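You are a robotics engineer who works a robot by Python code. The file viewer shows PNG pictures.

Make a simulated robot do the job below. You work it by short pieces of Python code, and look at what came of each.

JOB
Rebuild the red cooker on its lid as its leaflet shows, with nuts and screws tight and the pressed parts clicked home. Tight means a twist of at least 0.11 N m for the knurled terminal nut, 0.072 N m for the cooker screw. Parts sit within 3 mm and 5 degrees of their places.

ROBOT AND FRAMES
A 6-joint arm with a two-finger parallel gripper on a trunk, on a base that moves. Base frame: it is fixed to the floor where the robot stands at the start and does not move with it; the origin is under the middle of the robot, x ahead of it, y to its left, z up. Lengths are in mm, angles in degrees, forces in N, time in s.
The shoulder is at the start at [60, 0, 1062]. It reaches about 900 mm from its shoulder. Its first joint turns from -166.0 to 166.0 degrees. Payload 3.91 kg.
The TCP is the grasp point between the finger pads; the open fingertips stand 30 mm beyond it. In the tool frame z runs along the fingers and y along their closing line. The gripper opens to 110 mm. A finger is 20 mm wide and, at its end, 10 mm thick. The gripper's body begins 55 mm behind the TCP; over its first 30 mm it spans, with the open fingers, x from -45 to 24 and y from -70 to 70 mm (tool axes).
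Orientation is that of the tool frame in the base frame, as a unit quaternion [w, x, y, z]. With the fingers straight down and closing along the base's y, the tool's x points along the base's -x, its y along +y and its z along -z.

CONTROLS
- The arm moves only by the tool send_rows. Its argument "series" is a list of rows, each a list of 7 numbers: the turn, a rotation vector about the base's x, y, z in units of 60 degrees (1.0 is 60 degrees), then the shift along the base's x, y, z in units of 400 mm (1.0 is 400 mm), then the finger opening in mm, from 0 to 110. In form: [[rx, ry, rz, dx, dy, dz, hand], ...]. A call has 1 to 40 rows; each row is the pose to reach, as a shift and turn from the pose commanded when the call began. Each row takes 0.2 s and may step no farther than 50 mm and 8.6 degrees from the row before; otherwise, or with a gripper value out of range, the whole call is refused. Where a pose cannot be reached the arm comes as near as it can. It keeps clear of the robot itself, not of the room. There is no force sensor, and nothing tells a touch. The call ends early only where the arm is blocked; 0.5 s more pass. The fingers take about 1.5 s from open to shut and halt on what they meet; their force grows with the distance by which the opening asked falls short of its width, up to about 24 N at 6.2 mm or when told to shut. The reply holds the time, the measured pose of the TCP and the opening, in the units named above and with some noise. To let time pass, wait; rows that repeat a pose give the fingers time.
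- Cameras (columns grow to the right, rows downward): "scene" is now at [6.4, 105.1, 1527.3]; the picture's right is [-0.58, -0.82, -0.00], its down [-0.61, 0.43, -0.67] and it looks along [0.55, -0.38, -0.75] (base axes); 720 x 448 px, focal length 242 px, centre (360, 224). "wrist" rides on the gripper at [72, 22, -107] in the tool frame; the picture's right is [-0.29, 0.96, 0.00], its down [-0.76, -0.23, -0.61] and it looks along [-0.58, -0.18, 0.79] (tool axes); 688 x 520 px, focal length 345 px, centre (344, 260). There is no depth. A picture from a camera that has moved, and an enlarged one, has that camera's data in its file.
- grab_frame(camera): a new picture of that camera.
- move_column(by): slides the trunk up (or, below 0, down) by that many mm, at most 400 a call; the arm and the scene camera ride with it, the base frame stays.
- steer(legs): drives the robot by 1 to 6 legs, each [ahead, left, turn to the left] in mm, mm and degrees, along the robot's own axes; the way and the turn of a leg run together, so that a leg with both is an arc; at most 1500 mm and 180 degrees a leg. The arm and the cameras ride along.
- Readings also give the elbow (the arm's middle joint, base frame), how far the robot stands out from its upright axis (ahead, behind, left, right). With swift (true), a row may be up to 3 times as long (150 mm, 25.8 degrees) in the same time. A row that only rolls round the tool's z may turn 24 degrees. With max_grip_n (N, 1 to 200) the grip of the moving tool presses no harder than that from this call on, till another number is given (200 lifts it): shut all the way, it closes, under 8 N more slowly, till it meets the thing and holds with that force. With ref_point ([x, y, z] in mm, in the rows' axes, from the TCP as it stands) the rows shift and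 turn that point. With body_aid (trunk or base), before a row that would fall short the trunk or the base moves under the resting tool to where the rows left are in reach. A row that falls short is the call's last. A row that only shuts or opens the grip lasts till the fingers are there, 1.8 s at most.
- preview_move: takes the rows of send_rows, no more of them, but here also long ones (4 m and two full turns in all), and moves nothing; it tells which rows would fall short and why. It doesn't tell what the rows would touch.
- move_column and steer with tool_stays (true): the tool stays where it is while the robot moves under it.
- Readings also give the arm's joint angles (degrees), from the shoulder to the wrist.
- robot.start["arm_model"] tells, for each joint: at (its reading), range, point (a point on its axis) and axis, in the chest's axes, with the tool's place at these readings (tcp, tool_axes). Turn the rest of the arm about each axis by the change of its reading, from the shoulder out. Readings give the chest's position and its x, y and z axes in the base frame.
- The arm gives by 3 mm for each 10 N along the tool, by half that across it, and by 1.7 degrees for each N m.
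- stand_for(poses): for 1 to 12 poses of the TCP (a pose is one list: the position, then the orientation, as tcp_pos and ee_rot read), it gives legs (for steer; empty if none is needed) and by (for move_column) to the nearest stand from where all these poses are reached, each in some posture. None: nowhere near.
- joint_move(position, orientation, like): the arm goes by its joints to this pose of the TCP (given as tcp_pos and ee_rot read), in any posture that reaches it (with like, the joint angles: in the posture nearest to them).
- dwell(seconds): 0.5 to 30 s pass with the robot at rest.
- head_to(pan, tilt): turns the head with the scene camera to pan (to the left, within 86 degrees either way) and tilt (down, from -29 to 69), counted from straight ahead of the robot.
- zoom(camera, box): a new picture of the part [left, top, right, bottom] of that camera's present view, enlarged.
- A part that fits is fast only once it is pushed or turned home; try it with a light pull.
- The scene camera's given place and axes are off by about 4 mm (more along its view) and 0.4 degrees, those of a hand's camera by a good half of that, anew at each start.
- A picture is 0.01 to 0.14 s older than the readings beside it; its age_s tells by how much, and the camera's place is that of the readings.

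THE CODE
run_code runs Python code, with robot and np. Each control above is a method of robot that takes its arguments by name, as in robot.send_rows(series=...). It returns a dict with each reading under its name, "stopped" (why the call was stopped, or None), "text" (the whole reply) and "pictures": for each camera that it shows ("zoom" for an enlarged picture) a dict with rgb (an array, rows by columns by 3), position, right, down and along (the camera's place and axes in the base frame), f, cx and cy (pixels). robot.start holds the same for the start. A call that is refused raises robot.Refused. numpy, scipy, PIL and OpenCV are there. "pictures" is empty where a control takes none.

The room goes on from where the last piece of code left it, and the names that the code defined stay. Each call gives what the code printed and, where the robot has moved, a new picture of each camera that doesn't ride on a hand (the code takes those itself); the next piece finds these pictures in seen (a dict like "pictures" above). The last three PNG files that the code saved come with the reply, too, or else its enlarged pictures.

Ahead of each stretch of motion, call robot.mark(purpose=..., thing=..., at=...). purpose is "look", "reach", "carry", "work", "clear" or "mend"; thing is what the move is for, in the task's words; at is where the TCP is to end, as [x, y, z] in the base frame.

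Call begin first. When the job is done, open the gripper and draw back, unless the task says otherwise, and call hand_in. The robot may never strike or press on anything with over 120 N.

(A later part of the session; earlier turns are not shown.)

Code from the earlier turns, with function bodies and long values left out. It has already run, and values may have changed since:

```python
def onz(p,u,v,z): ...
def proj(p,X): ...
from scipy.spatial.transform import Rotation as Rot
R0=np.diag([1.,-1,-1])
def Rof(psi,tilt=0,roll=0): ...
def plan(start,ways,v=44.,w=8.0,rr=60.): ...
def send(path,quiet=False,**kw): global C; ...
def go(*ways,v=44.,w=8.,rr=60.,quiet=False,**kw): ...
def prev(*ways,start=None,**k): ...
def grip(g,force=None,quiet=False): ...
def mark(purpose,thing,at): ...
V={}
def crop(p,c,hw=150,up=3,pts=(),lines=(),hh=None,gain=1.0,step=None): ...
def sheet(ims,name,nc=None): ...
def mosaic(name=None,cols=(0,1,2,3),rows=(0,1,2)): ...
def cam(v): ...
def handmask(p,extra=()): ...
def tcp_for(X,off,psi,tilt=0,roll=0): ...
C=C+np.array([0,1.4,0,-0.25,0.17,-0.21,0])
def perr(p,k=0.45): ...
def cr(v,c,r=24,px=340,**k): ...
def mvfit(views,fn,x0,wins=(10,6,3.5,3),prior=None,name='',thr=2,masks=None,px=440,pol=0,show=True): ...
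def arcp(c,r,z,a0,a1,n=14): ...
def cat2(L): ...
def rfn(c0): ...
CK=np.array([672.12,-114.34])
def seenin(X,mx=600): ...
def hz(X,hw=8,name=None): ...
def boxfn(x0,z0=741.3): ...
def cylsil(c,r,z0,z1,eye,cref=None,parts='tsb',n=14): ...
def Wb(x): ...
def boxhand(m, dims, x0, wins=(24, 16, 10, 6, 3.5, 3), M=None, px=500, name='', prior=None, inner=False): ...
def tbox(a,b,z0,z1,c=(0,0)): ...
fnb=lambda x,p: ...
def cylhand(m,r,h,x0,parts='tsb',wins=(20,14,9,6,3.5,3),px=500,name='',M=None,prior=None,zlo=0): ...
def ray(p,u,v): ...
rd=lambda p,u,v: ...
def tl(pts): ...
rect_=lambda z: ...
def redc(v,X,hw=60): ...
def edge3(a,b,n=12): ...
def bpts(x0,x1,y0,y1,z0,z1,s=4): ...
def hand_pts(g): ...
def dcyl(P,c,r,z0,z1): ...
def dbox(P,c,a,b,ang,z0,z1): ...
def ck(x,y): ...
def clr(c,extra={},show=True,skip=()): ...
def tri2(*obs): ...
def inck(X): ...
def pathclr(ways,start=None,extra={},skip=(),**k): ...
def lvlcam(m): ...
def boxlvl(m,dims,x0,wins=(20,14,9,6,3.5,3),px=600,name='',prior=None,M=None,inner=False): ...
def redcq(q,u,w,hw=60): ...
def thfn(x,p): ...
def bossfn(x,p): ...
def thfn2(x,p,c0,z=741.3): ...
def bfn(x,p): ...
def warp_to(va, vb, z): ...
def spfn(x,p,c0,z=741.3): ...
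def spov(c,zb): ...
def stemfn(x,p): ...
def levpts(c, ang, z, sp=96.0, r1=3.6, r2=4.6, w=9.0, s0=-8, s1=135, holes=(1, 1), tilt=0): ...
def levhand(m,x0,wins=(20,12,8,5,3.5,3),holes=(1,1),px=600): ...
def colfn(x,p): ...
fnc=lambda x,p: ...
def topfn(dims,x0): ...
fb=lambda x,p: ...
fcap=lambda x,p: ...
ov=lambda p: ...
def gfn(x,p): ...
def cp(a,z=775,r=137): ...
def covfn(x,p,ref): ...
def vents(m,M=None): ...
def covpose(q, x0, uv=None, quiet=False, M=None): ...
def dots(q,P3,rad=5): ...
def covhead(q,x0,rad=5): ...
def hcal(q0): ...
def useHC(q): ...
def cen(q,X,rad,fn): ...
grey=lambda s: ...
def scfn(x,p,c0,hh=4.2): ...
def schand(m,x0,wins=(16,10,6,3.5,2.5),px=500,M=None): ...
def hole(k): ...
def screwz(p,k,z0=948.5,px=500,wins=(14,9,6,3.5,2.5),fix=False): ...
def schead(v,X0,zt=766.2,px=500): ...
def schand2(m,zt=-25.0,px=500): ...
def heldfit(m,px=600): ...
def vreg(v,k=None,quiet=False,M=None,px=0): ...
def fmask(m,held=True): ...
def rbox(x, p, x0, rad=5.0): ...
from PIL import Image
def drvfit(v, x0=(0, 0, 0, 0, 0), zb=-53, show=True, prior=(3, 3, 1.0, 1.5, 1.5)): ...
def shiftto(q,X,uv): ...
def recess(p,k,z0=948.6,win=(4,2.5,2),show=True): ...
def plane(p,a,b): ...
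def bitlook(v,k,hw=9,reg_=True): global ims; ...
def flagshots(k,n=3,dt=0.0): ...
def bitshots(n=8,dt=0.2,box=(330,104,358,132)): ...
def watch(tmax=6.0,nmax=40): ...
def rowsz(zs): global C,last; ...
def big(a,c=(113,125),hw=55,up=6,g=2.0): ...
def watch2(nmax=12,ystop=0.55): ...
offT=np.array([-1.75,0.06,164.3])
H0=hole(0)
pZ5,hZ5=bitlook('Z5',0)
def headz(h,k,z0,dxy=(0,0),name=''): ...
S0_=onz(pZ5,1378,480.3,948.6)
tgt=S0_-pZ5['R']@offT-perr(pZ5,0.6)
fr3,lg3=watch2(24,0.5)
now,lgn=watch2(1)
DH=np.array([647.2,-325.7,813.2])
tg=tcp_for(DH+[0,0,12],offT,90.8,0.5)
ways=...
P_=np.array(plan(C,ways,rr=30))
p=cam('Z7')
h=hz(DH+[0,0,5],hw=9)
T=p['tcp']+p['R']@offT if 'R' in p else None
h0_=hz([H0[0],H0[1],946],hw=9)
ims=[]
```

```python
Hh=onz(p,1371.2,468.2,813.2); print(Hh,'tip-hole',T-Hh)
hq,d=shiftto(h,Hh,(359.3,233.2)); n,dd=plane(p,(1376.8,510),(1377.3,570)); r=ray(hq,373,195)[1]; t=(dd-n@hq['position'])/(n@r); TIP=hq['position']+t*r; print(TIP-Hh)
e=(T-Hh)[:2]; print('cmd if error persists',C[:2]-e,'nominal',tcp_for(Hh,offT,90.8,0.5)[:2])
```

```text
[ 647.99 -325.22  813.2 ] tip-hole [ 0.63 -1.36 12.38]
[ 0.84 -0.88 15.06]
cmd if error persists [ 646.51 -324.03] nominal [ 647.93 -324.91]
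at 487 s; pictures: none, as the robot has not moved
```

```python
go(dict(f=647.0,l=-324.7,z=980,v=6),dict(z=968,v=5),dict(f=647.2,l=-325.0,z=925,v=16),dict(z=912.3,v=8),rr=2)
mosaic('Z8'); ims=[]; drvfit('Z8'); sheet(ims,'a.png',1)
h=hz([647,-325.6,900],hw=36); Image.fromarray(h['rgb']).resize((1440,896),Image.LANCZOS).save('b.png')
print(cam('Z8')['tcp'])
```

```text
t 489.1 cmd [ 647.2 -325.   912.3   90.8    0.5    0.    30. ] | err [-0.05 -0.36 -0.2 ] rot [-0.56 -0.11  0.05] | w 42.0 | j [8.9, 24.2, 0.0, 119.7, -0.2, 35.9, 80.7] | trunk 88.0 | stop None
[ 646.76 -324.64  912.17]
at 489 s; pictures: scene, a.png, b.png
```

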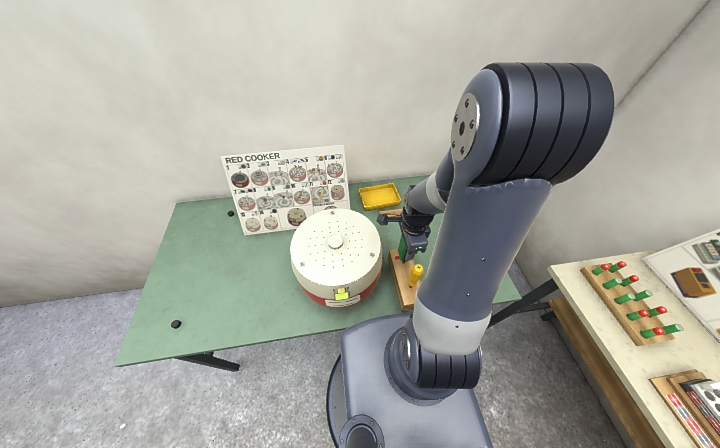

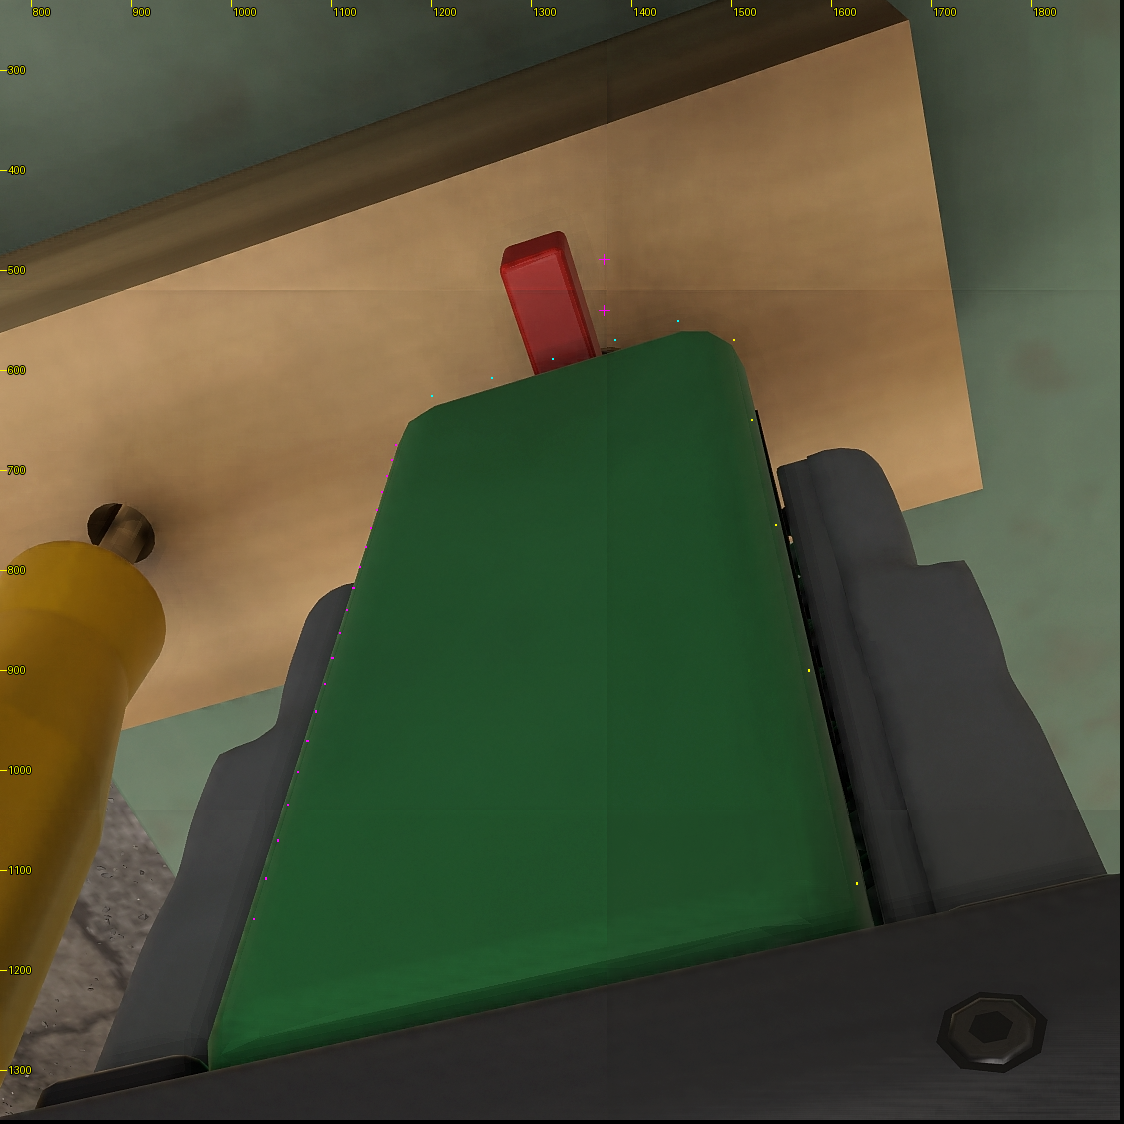

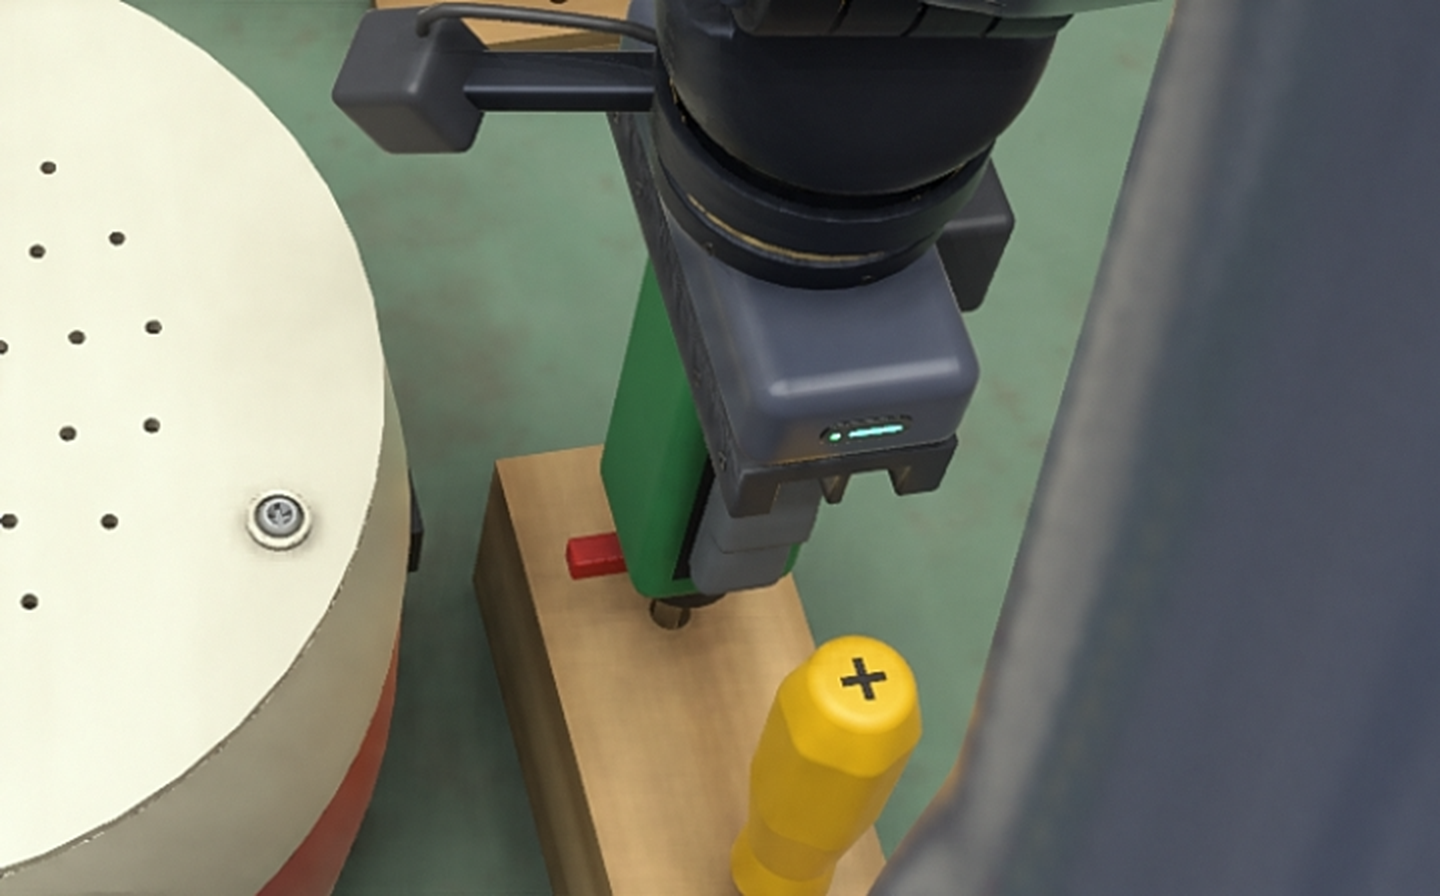

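```python
FT={1:np.array([569,401.]),2:np.array([998,309.]),3:np.array([986,-602.])}
ims=[]
for k in (1,2,3):
    X=np.r_[FT[k],748]; L_=[]
    for v in V:
        try: p=cam(v)
        except Exception: continue
        d=(X-p['position'])@p['along']
        if d<50: continue
        q=proj(p,X); Hh_,Ww=p['rgb'].shape[:2]
        if 60<q[0]<Ww-60 and 60<q[1]<Hh_-60 and p['rgb'][int(q[1]),int(q[0])].max()<75 and p['rgb'][int(q[1])-int(30*p['f']/d):int(q[1]),int(q[0])].size and p['rgb'][max(0,int(q[1])-int(30*p['f']/d)),int(q[0]),1]>70: L_.append((round(np.linalg.norm(X-p['position'])),v))
    print(k,sorted(L_)[:14])
hF={k:hz(np.r_[FT[k],748],hw=9) for k in (1,2)}
for k in (1,2): ims.append(crop(hF[k],np.r_[FT[k],748],hw=90,up=3,step=20,gain=1.6))
sheet(ims,'a.png',2)
```

```text
1 [(164, 'G2'), (165, 'G3'), (196, 'G1'), (363, 'C')]
2 [(579, 'F4')]
3 [(220, 'K3'), (258, 'K1'), (273, 'O'), (465, 'Q1'), (549, 'N'), (587, 'Z7'), (596, 'Y1'), (657, 'T3'), (665, 'T2'), (669, 'S2'), (682, 'R2'), (702, 'M'), (745, 'Y8'), (745, 'Y9')]
at 489 s; pictures: a.png
```

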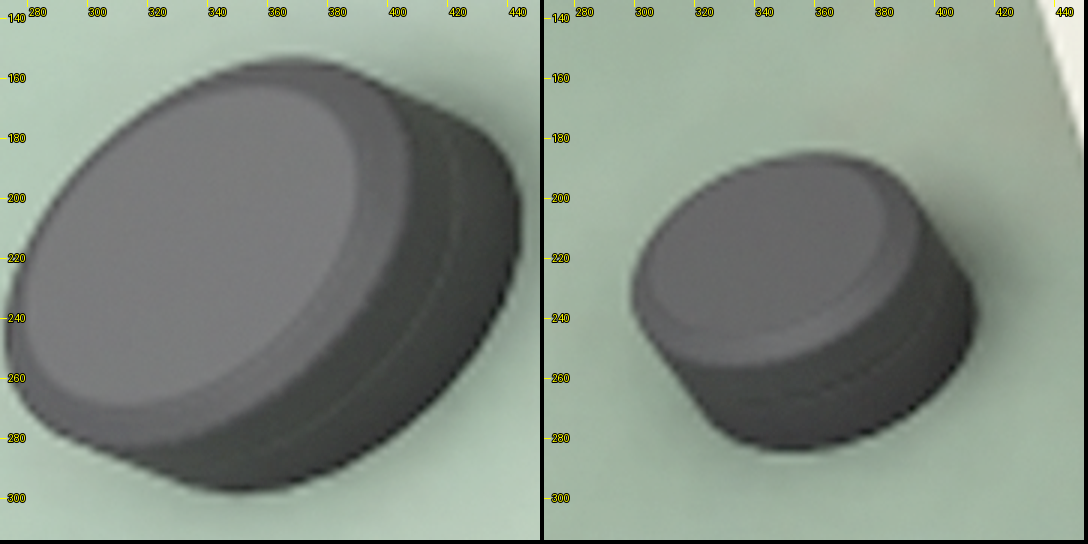

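```python
def footfn(ref):
    def fn(x,p):
        f,l,r,h=x[:4]; z0=x[4] if len(x)>4 else 741.3
        return cat2([cylsil((f,l),r,z0,z0+h-1.6,p['position'],cref=ref,parts='sb',n=16),cylsil((f,l),r,z0,z0+h-1.6,p['position'],cref=ref,parts='t',n=16)])
    return fn
ims=[]
for v in ('K3','K1','O','Q1','N','Z7'): cr(v,np.r_[FT[3],748],r=24,px=300,gain=1.5)
for v in ('G2','G3','G1','C'): cr(v,np.r_[FT[1],748],r=24,px=300,gain=1.5)
cr('F4',np.r_[FT[2],748],r=24,px=300,gain=1.5)
sheet(ims,'a.png',6); ims=[]
Zm=lambda p:np.zeros(p['rgb'].shape[:2],np.uint8)
x1=mvfit([hF[1]],footfn(FT[1]),[569,401,13,14],wins=(25,14,6,3),name='foot1 head',masks=[Zm(hF[1])])
x2=mvfit([hF[2]],footfn(FT[2]),[998,309,13,14],wins=(25,14,6,3),name='foot2 head',masks=[Zm(hF[2])])
sheet(ims,'b.png',2)
```

```text
foot1 head [568.87 401.64  11.99  13.31] inl 46/46 med 0.05
foot2 head [995.09 309.58  11.92  13.48] inl 46/46 med 0.19
at 489 s; pictures: a.png, b.png
```

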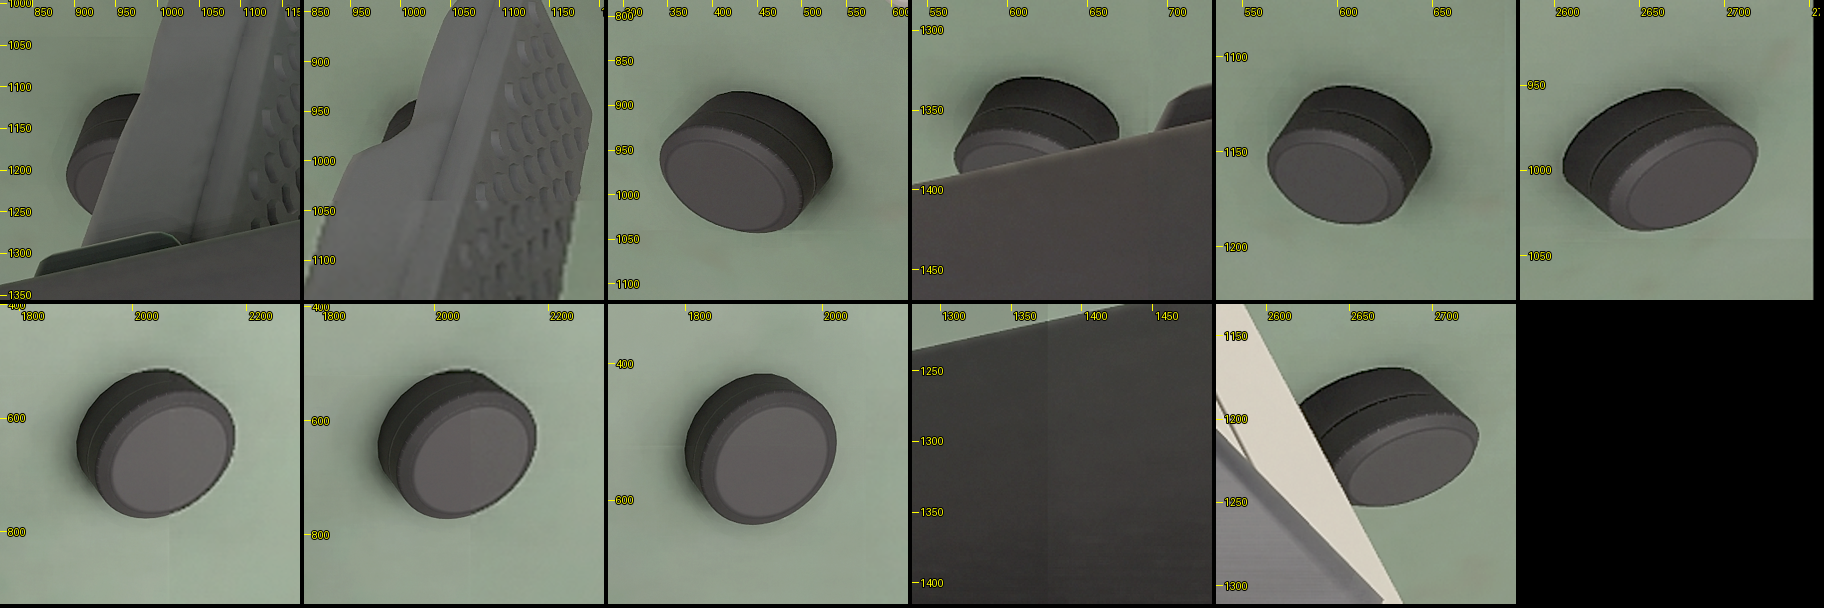

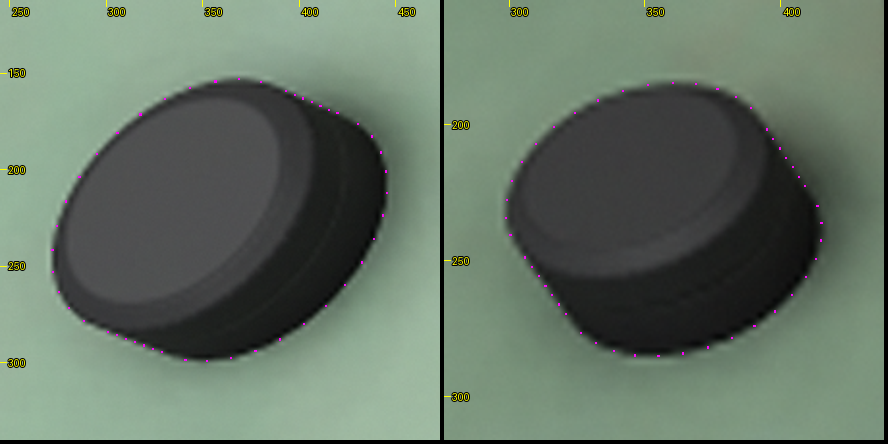

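```python
ims=[]
x3=mvfit(['O','N','Z7','Y1'],footfn(FT[3]),[986,-602,12,13.4],wins=(16,10,6,4),name='foot3',masks=[Zm(V['O'])]*4,prior=[50,50,0.1,0.1],px=300)
x3o=mvfit(['O'],footfn(FT[3]),[986,-602,12,13.4,741.3],wins=(16,10,6,4),name='foot3 O',masks=[Zm(V['O'])],prior=[50,50,5,5,0.01],px=300)
x1g=mvfit(['G1','G2'],footfn(FT[1]),[569,401,12,13.4],wins=(25,14,6,4),name='foot1 G',masks=[Zm(V['G1'])]*2,px=300)
sheet(ims,'a.png',4)
for tilt in (0,-4,-8,-12):
    X=np.array([x3[0],x3[1],741.3+6.7]); tp=tcp_for(X,(0,0,24.5),153,tilt); hv=tcp_for(X,(0,0,24.5+40),153,tilt)
    print(tilt,np.round(tp,1)); prev(dict(z=1010),dict(f=hv[0],l=hv[1],z=hv[2],psi=153,tilt=tilt),dict(f=tp[0],l=tp[1],z=tp[2]))
```

```text
foot3 [ 988.33 -606.6    12.     13.2 ] inl 88/159 med 1.28
foot3 O [ 988.31 -606.4    11.97   13.38  741.3 ] inl 45/46 med 0.22
foot1 G [567.61 401.01  11.89  13.26] inl 53/66 med 0.38
0 [ 988.3 -606.6  772.5]
15 rows: would fall short: row 14, 15 (row 14: joint 3 at its end (1 is at the shoulder); short by 25.0 mm and 2.0 degrees; no clear posture reaches the last pose from here; it does with the base 100.0 mm ahead and 0.0 to the left; it does with the tool turned by [-24.0, -18.0, 0.0] degrees about the base axes; with body_aid the robot looks for a place from which the rows are in reach)
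-4 [ 986.8 -605.8  772.4]
15 rows: every row is in reach
-8 [ 985.3 -605.1  772.3]
15 rows: every row is in reach
-12 [ 983.8 -604.3  772. ]
15 rows: every row is in reach
at 489 s; pictures: scene, a.png
```

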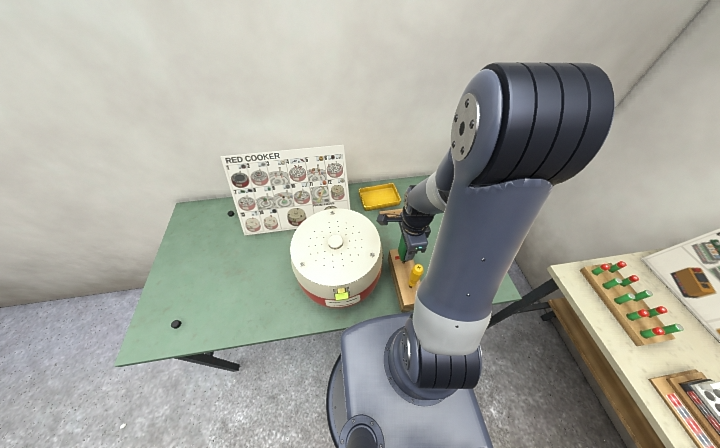

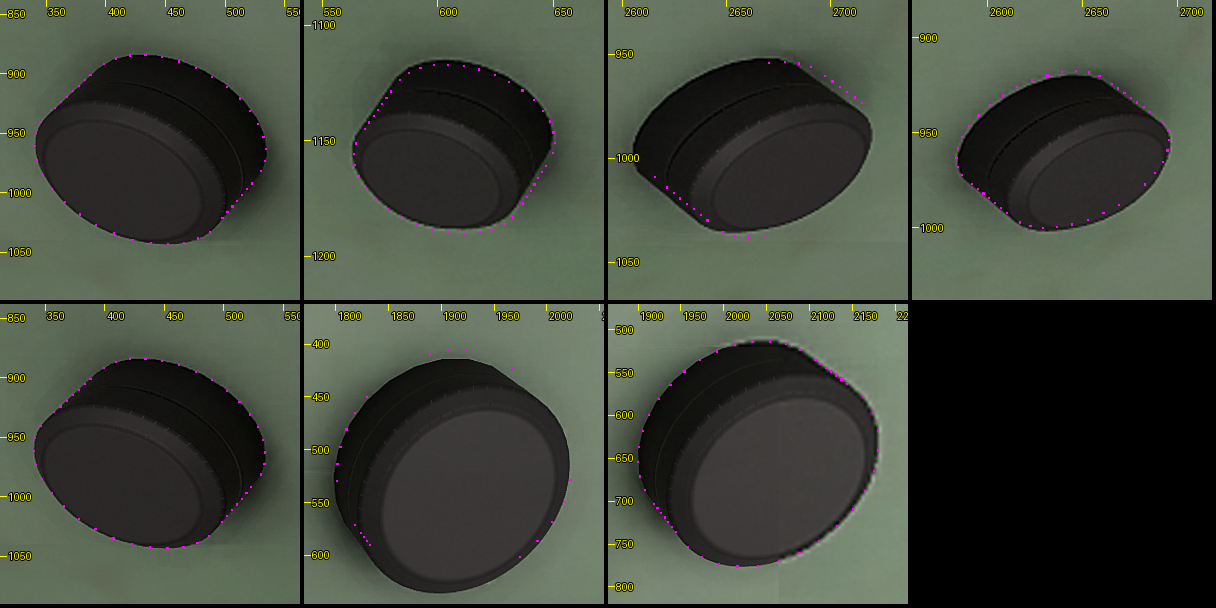

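```python
F3=np.array([988.3,-606.5,749.0]); OFFF=np.array([0,0,26.2])
tp=tcp_for(F3,OFFF,153,-7); hv=tp+[0,0,32]
ways=[dict(z=1012,v=28),dict(f=700,l=-372,z=1015,psi=102,tilt=-1),dict(f=hv[0],l=hv[1],z=hv[2]+35,psi=153,tilt=-7,g=38),dict(z=hv[2],v=18)]
s0=C.copy(); s0[6]=54
print(pathclr(ways,start=s0)); print(np.round(np.array(plan(s0,ways,rr=30)),1))
```

```text
18 rows {'finger-driver': (4.3, 3), 'finger-hand': (23.6, 0), 'body-driver': (8.6, 0), 'finger-table': (34.7, 17)}
[[ 647.2  -325.    920.81   90.8     0.5     0.     54.  ]
 [ 647.2  -325.    944.76   90.8     0.5     0.     54.  ]
 [ 647.47 -325.24  971.81   90.86    0.49    0.     54.  ]
 [ 654.57 -331.56 1001.31   92.36    0.29    0.     54.  ]
 [ 681.22 -355.23 1013.39   97.99   -0.46    0.     53.95]
 [ 712.43 -381.87 1004.95  104.09   -1.23    0.     53.09]
 [ 742.46 -406.66  989.27  109.59   -1.89    0.     51.62]
 [ 771.91 -430.71  971.42  114.85   -2.51    0.     49.97]
 [ 801.36 -454.75  953.57  120.11   -3.13    0.     48.32]
 [ 830.82 -478.8   935.72  125.37   -3.75    0.     46.67]
 [ 860.27 -502.85  917.87  130.63   -4.37    0.     45.02]
 [ 889.72 -526.89  900.02  135.9    -4.99    0.     43.37]
 [ 919.18 -550.94  882.17  141.16   -5.61    0.     41.72]
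 [ 948.47 -574.85  864.35  146.39   -6.22    0.     40.07]
 [ 972.29 -594.3   846.58  150.65   -6.72    0.     38.74]
 [ 985.05 -604.72  828.    152.93   -6.99    0.     38.02]
 [ 985.46 -605.05  812.47  153.     -7.      0.     38.  ]
 [ 985.46 -605.05  807.    153.     -7.      0.     38.  ]]
[[ 647.2 -325.   920.9   90.8    0.5    0.    54. ]
 [ 647.2 -325.   945.    90.8    0.5    0.    54. ]
 [ 647.2 -325.   971.8   90.8    0.5    0.    54. ]
 [ 650.  -327.5  999.7   91.4    0.4    0.    54. ]
 [ 675.  -349.8 1013.6   96.7   -0.3    0.    54. ]
 [ 706.6 -377.2 1009.3  103.1   -1.1    0.    53.5]
 [ 736.5 -401.8  992.9  108.5   -1.8    0.    52. ]
 [ 766.  -425.9  975.   113.8   -2.4    0.    50.3]
 [ 795.6 -450.1  957.1  119.1   -3.     0.    48.6]
 [ 825.2 -474.2  939.1  124.4   -3.6    0.    47. ]
 [ 854.7 -498.3  921.2  129.6   -4.3    0.    45.3]
 [ 884.3 -522.5  903.3  134.9   -4.9    0.    43.7]
 [ 913.9 -546.6  885.4  140.2   -5.5    0.    42. ]
 [ 943.4 -570.7  867.5  145.5   -6.1    0.    40.4]
 [ 972.2 -594.2  849.3  150.6   -6.7    0.    38.7]
 [ 985.2 -604.9  828.2  153.    -7.     0.    38. ]
 [ 985.5 -605.1  812.5  153.    -7.     0.    38. ]
 [ 985.5 -605.1  807.   153.    -7.     0.    38. ]]
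at 489 s; pictures: none, as the robot has not moved
```

```python
mark('clear','electric screwdriver',[647.2,-325,1020])
grip(54)
ways=[dict(z=1024,v=28),dict(f=700,l=-372,z=1022,psi=102,tilt=-1),dict(f=hv[0],l=hv[1],z=hv[2]+35,psi=153,tilt=-7,g=38),dict(z=hv[2],v=18)]
P_=plan(C,ways,rr=25); print(np.round(np.array(P_)[:6],1))
send(P_[:4]) if False else None
mark('reach','rubber foot',tp)
go(*ways,rr=25)
mosaic('A1'); p=cam('A1'); ims=[]
xa=mvfit(['A1'],footfn(F3[:2]),[F3[0],F3[1],12,13.35,741.3],wins=(40,20,8,4),name='foot3',prior=[50,50,0.03,0.1,3],px=600)
print(p['tcp'],p['tcp']-C[:3]); sheet(ims,'a.png',1)
```

```text
t 489.8 cmd [ 647.2 -325.   912.3   90.8    0.5    0.    54. ] | err [-0.1   0.17  0.3 ] rot [-0.21 -0.18  0.05] | w 53.9 | j [9.2, 24.2, 0.0, 119.7, 0.6, 36.0, 79.8] | trunk 88.0 | stop None
[[ 647.2 -325.   921.4   90.8    0.5    0.    54. ]
 [ 647.2 -325.   946.6   90.8    0.5    0.    54. ]
 [ 647.2 -325.   974.2   90.8    0.5    0.    54. ]
 [ 647.3 -325.1 1002.    90.8    0.5    0.    54. ]
 [ 664.5 -340.4 1023.3   94.5    0.     0.    54. ]
 [ 696.9 -369.  1020.3  101.2   -0.9    0.    53.8]]
t 494.5 cmd [ 985.46 -605.05  807.    153.     -7.      0.     38.  ] | err [ 1.24  1.41 -0.9 ] rot [-0.14 -0.07 -0.11] | w 39.0 | j [27.6, 86.3, 0.0, 16.6, 0.0, 69.8, -0.2] | trunk 88.0 | stop None
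foot3 [ 990.   -606.     12.     13.35  740.32] inl 46/46 med 0.24
[ 985.41 -604.42  806.72] [-0.05  0.63 -0.28]
at 495 s; pictures: scene, a.png
```

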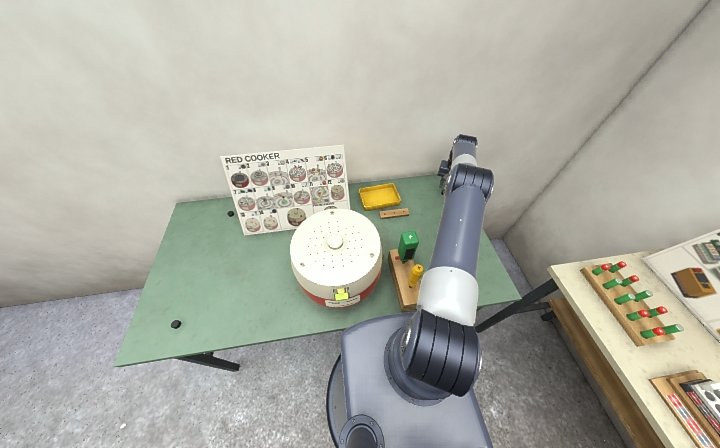

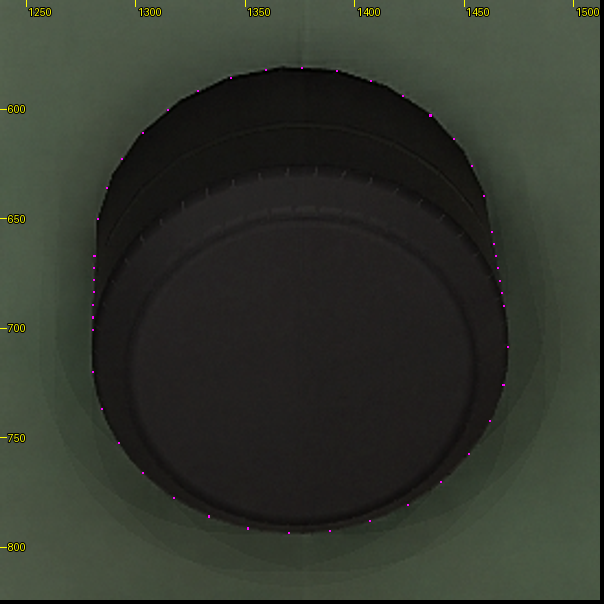

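```python
def foothand(v,x0,fixz=None,px=500,tiltfit=False,name='foot in hand',wins=(30,14,6,4)):
    # level frame at the TCP; x=[f,l,zbottom,(rx,ry)]
    m=V[v]; p=lvlcam(m); M=handmask(m); x0=np.array(x0,float); ref=x0[:2]
    def fn(x,p):
        R3=Rot.from_rotvec(np.radians([x[3],x[4],0])).as_matrix(); e=p['position']
        X,T=cat2([cylsil((0,0),11.96,0,11.75,e-np.r_[ref,0],cref=(0,0),parts='sb',n=20),cylsil((0,0),11.96,0,11.75,e-np.r_[ref,0],cref=(0,0),parts='t',n=20)])
        return (X-[0,0,6.7])@R3.T+[x[0],x[1],x[2]+6.7],T@R3.T
    pr=[50,50,0.01 if fixz else 50]+([1.0,1.0] if tiltfit else [0.001,0.001])
    return mvfit([p],fn,np.r_[x0[:3],0,0],wins=wins,masks=[M],prior=pr,name=name,px=px,thr=1.0)
F3=np.array([989.7,-606.1,748.6]); tp=tcp_for(F3,OFFF,153,-7)
go(dict(f=tp[0],l=tp[1]-0.2,z=tp[2],v=14))
mosaic('A2'); ims=[]
o=Rof(*C[3:6])@OFFF; print(o)
xh=foothand('A2',[o[0],o[1],741.0-tp[2]],px=700); sheet(ims,'a.png',1)
```

```text
t 495.7 cmd [ 986.86 -604.85  774.6   153.     -7.      0.     38.  ] | err [ 0.87  0.05 -0.1 ] rot [-0.14 -0.07 -0.11] | w 39.0 | j [27.5, 91.0, 0.0, 12.4, 0.0, 69.4, -0.1] | trunk 88.0 | stop None
[  2.84  -1.45 -26.  ]
foot in hand [  2.62  -1.18 -33.58   0.     0.  ] inl 46/51 med 0.41
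at 496 s; pictures: scene, a.png
```

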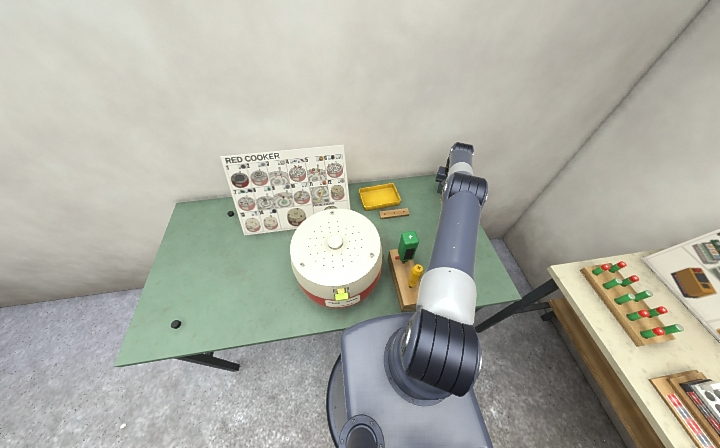

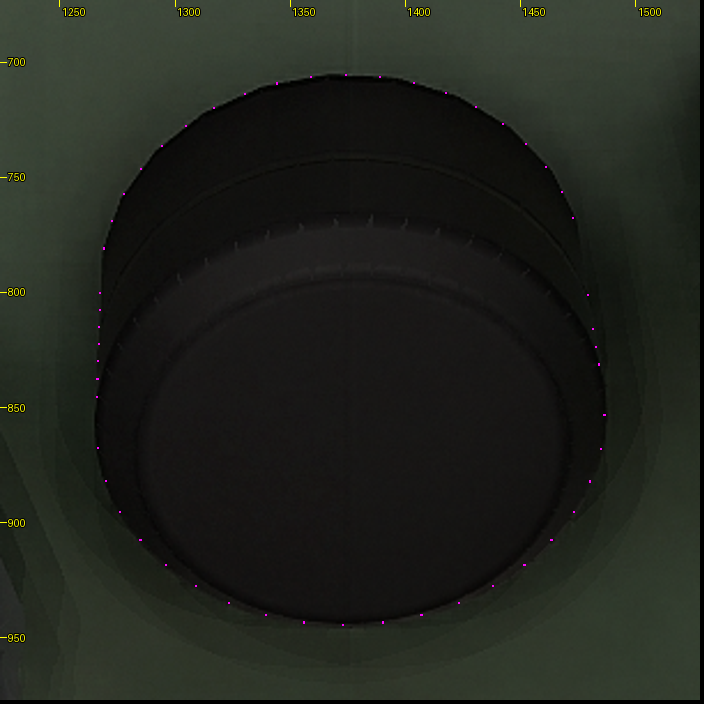

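```python
grip(12,200)
H2=hole(2); tg=np.array([H2[0]-2.7,H2[1]+1.3,940.7+33.6+17])
ways=[dict(z=815,v=22),dict(f=800,l=-400,z=1022),dict(f=tg[0],l=tg[1],z=1022),dict(z=tg[2],v=16)]
print(pathclr(ways)); prev(*ways)
```

```text
t 496.5 cmd [ 986.86 -604.85  774.6   153.     -7.      0.     12.  ] | err [ 0.79 -0.22  0.1 ] rot [-0.14 -0.07 -0.11] | w 22.9 | j [27.6, 91.1, 0.0, 12.2, 0.0, 69.5, -0.2] | trunk 88.0 | stop None
19 rows {'finger-table': (9.5, 0), 'finger-driver': (26.5, 13), 'finger-cooker': (16.3, 18)}
[[ 986.86 -604.85  781.77  153.     -7.      0.     12.  ]
 [ 985.92 -603.83  802.09  153.     -7.      0.     12.  ]
 [ 973.7  -590.42  826.92  153.     -7.      0.     12.  ]
 [ 952.93 -567.66  852.58  153.     -7.      0.     12.  ]
 [ 929.45 -541.91  878.6   153.     -7.      0.     12.  ]
 [ 905.97 -516.17  904.61  153.     -7.      0.     12.  ]
 [ 882.48 -490.43  930.62  153.     -7.      0.     12.  ]
 [ 859.   -464.69  956.64  153.     -7.      0.     12.  ]
 [ 835.52 -438.94  982.65  153.     -7.      0.     12.  ]
 [ 810.54 -411.82 1005.52  153.     -7.      0.     12.  ]
 [ 782.24 -381.78 1018.83  153.     -7.      0.     12.  ]
 [ 752.27 -350.55 1022.    153.     -7.      0.     12.  ]
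 [ 722.07 -319.26 1022.    153.     -7.      0.     12.  ]
 [ 691.87 -287.98 1022.    153.     -7.      0.     12.  ]
 [ 661.67 -256.69 1022.    153.     -7.      0.     12.  ]
 [ 634.45 -228.49 1020.28  153.     -7.      0.     12.  ]
 [ 617.02 -210.42 1011.08  153.     -7.      0.     12.  ]
 [ 615.99 -209.37  996.51  153.     -7.      0.     12.  ]
 [ 615.99 -209.37  991.3   153.     -7.      0.     12.  ]]
19 rows: every row is in reach
at 497 s; pictures: scene
```

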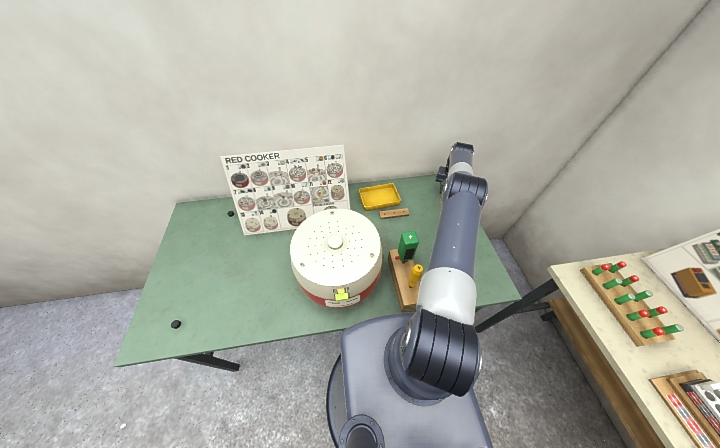

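```python
mark('carry','rubber foot',[tg[0],tg[1],974])
go(*ways)
def footlook(v,k,xh0,name='foot',fit=True):
    global ims
    ims=[]; mosaic(v); m=V[v]
    x=foothand(v,xh0[:3],px=450,wins=(14,7,4,3),tiltfit=fit)
    Rc=Rof(*m['C'][3:6]); hull=np.array([R0@Rc.T@np.array([x[0]+13.5*np.cos(t),x[1]+13.5*np.sin(t),x[2]+z_]) for t in np.linspace(0,6.28,24) for z_ in (-1,14.5)])
    p=vreg(v,k=k,M=handmask(m,[hull])); H=hole(k)
    B=p['tcp']+p['R']@Rc.T@x[:3]; print('foot bottom',np.round(B,2),'vs hole',np.round(B-H,2),'tilt',np.round(x[3:5]+p['rot'][:2],2))
    ims.append(crop(p,H+[0,0,10],hw=200,up=450/400,step=50,lines=[(arcp(H[:2],7.45,940.7,0,359,30)[0],2),(arcp(H[:2],5.57,943.7,0,359,30)[0],1)]))
    h=hz(H+[0,0,12],hw=14); V[v]['head']=h; ims.append(crop(h,H+[0,0,12],hw=150,up=1.5,step=50,gain=1.2))
    sheet(ims,'a.png',3); return p,x,B
pA3,xA3,B=footlook('A3',2,xh)
```

```text
t 501.5 cmd [ 615.99 -209.37  991.3   153.     -7.      0.     12.  ] | err [ 0.32 -1.52 -0.  ] rot [-0.14 -0.19 -0.11] | w 22.9 | j [-18.3, 6.0, 0.0, 122.7, -7.1, 46.6, 50.3] | trunk 88.0 | stop None
foot in hand [  2.13  -1.18 -33.22   0.03   0.05] inl 24/24 med 0.12
A3 tcp [ 615.65 -210.48  990.21] true-cmd [-0.35 -1.11 -1.09] rot [-0.24 -0.09 -0.04] vents 20 collar 0 0.00 rim 30 1.14
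foot bottom [ 617.83 -211.8   957.  ] vs hole [-0.87 -1.14 16.3 ] tilt [-0.21 -0.04]
at 502 s; pictures: scene, a.png
```

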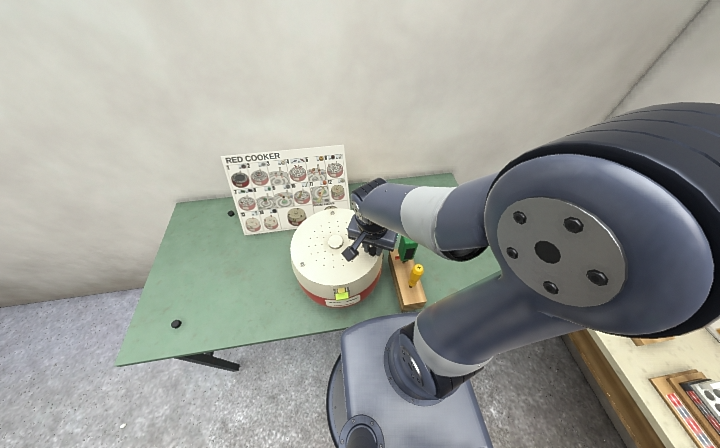

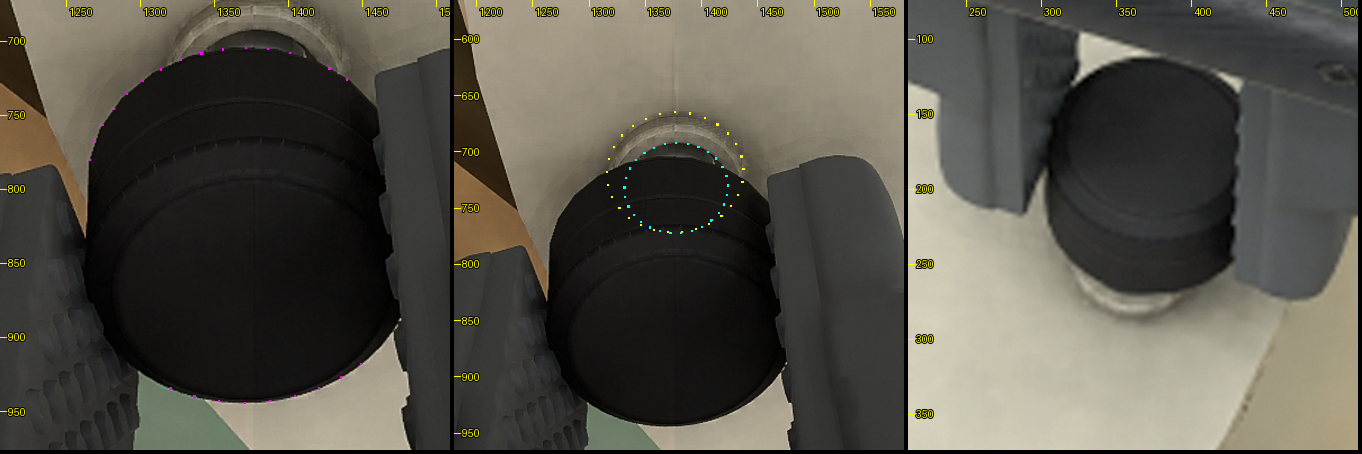

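```python
xF=np.array([2.25,-1.27,-33.4]); Rc=Rof(*C[3:6]); offF=Rc.T@xF
H2p=hole(2)+[0.07,-0.04,0]
tgt=H2p+[0,0,5.3]-pA3['R']@offF-perr(pA3); print(tgt)
go(dict(f=tgt[0],l=tgt[1],z=tgt[2],v=7))
pA4,xA4,B=footlook('A4',2,xF)
print(np.round(pA4['tcp']+pA4['R']@offF-H2p,2))
```

```text
[ 616.78 -208.79  979.77]
t 502.5 cmd [ 616.78 -208.79  979.77  153.     -7.      0.     12.  ] | err [-0.53  0.01 -1.17] rot [-0.03  0.04 -0.11] | w 22.9 | j [-18.5, 7.8, 0.0, 123.5, -7.5, 44.0, 51.1] | trunk 88.0 | stop None
foot in hand [  2.12  -1.17 -33.21  -0.09   0.04] inl 25/25 med 0.03
A4 tcp [ 615.67 -209.32  978.38] true-cmd [-1.11 -0.53 -1.39] rot [-0.25 -0.05 -0.03] vents 15 collar 0 0.00 rim 33 0.82
foot bottom [ 617.82 -210.64  945.19] vs hole [-0.87  0.03  4.49] tilt [-0.34 -0.01]
[-0.81 -0.03  4.29]
at 503 s; pictures: scene, a.png
```

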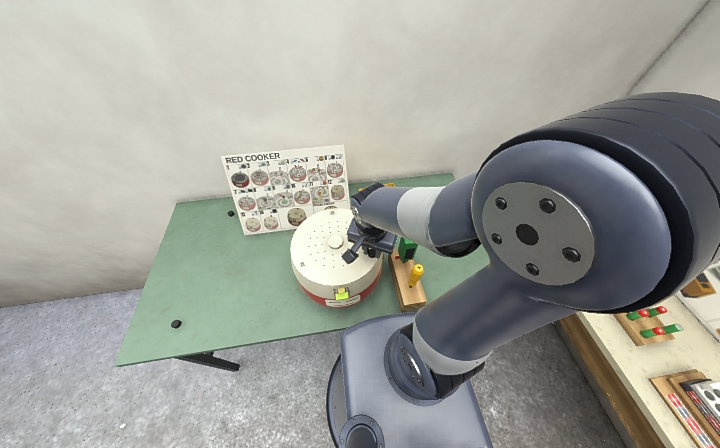

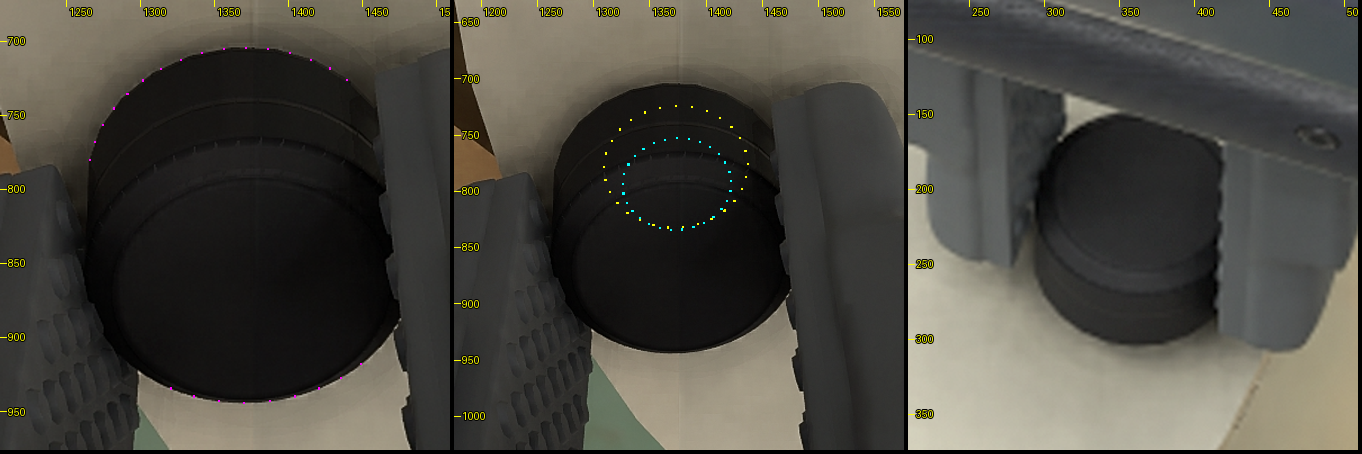

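```python
mark('work','rubber foot',[617.4,-208.8,966])
go(dict(f=617.4,l=-208.85,z=978.5,v=2),dict(z=972.3,v=2),rr=0.3)
pA5,xA5,B=footlook('A5',2,xF)
print(np.round(pA5['tcp']+pA5['R']@offF-H2p,2))
```

```text
t 503.8 cmd [ 617.4  -208.85  972.3   153.     -7.      0.     12.  ] | err [-0.07 -0.95  0.9 ] rot [-0.14 -0.07 -0.11] | w 22.9 | j [-18.6, 8.7, 0.0, 123.8, -7.7, 42.7, 51.5] | trunk 88.0 | stop None
foot in hand [  2.07  -1.11 -33.07  -0.     0.07] inl 25/25 med 0.19
A5 tcp [ 616.8  -209.54  973.53] true-cmd [-0.6  -0.69  1.23] rot [-0.26 -0.19  0.05] vents 12 collar 0 0.00 rim 32 0.56
foot bottom [ 618.98 -210.79  940.48] vs hole [ 0.28 -0.13 -0.22] tilt [-0.27 -0.12]
[ 0.4  -0.25 -0.55]
at 504 s; pictures: scene, a.png
```

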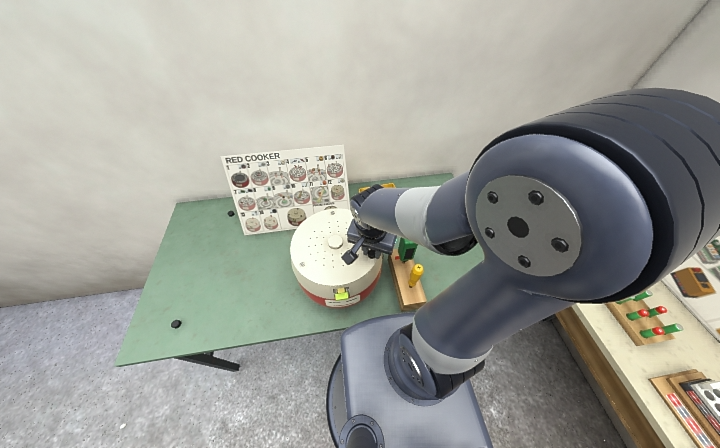

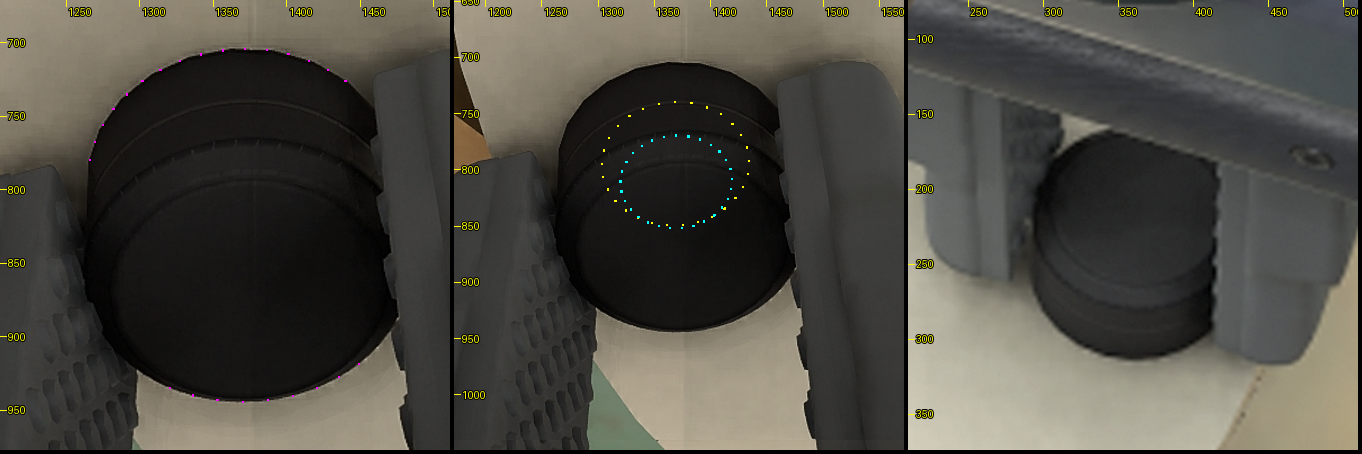

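```python
go(dict(f=617.2,l=-208.7,z=963.3,v=2.5))
pA6,xA6,B=footlook('A6',2,xF)
print('force',(pA6['tcp'][2]+0.7-C[2])/0.3)
```

```text
t 505.2 cmd [ 617.2 -208.7  963.3  153.    -7.     0.    12. ] | err [-0.36 -0.35  7.9 ] rot [-0.26 -0.41 -0.11] | w 22.9 | j [-18.7, 9.2, 0.0, 123.9, -8.0, 42.1, 51.8] | trunk 88.0 | stop None
foot in hand [  1.96  -1.06 -31.06   0.08   0.12] inl 25/25 med 0.02
A6 tcp [ 618.14 -211.8   962.6 ] true-cmd [ 0.94 -3.1  -0.7 ] rot [0.   0.   0.19] vents 0 collar 0 0.00 rim 14 1.21
foot bottom [ 620.1  -212.86  931.54] vs hole [ 1.41 -2.19 -9.16] tilt [0.08 0.13]
force -0.009089231715885642
at 505 s; pictures: scene, a.png
```

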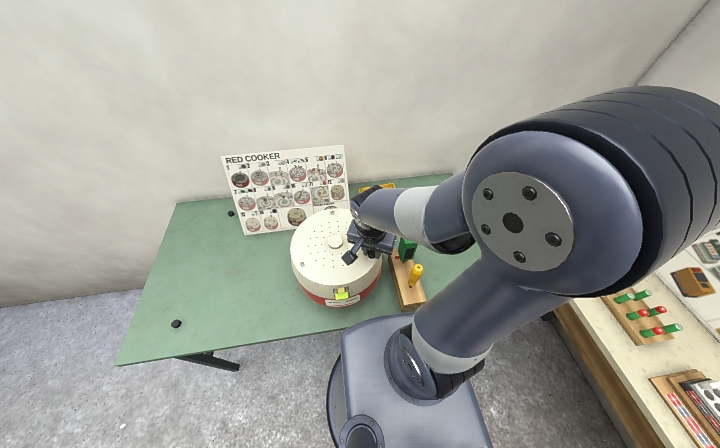

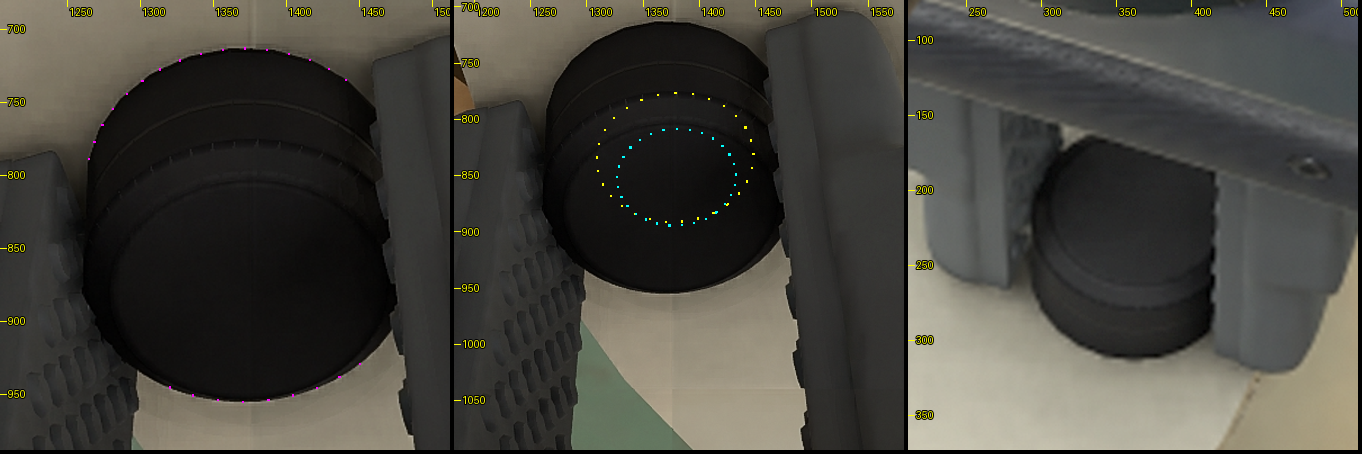

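```python
go(dict(f=617.3,l=-208.8,z=971.5,v=5))
grip(12,2.5)
go(dict(z=978,v=2.5))
pA7,xA7,B=footlook('A7',2,xA6)
ims=[]; x_=foothand('A7',[xA6[0],xA6[1],xA6[2]-6],px=450,wins=(20,10,4,3),tiltfit=True,name='if it stayed'); sheet(ims,'b.png',1)
```

```text
t 506.2 cmd [ 617.3 -208.8  971.5  153.    -7.     0.    12. ] | err [-0.46 -0.25 -0.3 ] rot [-0.37 -0.19 -0.12] | w 22.9 | j [-18.7, 8.9, 0.0, 124.0, -8.0, 42.3, 51.7] | trunk 88.0 | stop None
t 506.7 cmd [ 617.3 -208.8  971.5  153.    -7.     0.    12. ] | err [-0.51 -0.38 -0.2 ] rot [ 0.09 -0.19 -0.1 ] | w 23.6 | j [-18.3, 8.9, 0.0, 124.1, -7.5, 42.1, 51.1] | trunk 88.0 | stop None
t 508.0 cmd [ 617.3 -208.8  978.   153.    -7.     0.    12. ] | err [ 0.22 -1.36  0.1 ] rot [ 0.09 -0.41 -0.09] | w 23.7 | j [-18.2, 7.8, 0.0, 123.6, -7.1, 43.6, 50.5] | trunk 88.0 | stop None
foot in hand [  1.81  -0.97 -33.56  -0.05   0.  ] inl 28/28 med 0.13
A7 tcp [ 617.34 -209.92  978.43] true-cmd [ 0.04 -1.12  0.43] rot [ 0.11 -0.3   0.07] vents 15 collar 0 0.00 rim 34 0.81
foot bottom [ 619.33 -210.82  944.88] vs hole [ 0.63 -0.15  4.18] tilt [ 0.06 -0.3 ]
if it stayed [  1.82  -0.97 -33.56  -0.08   0.05] inl 28/28 med 0.04
at 508 s; pictures: scene, a.png, b.png
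```

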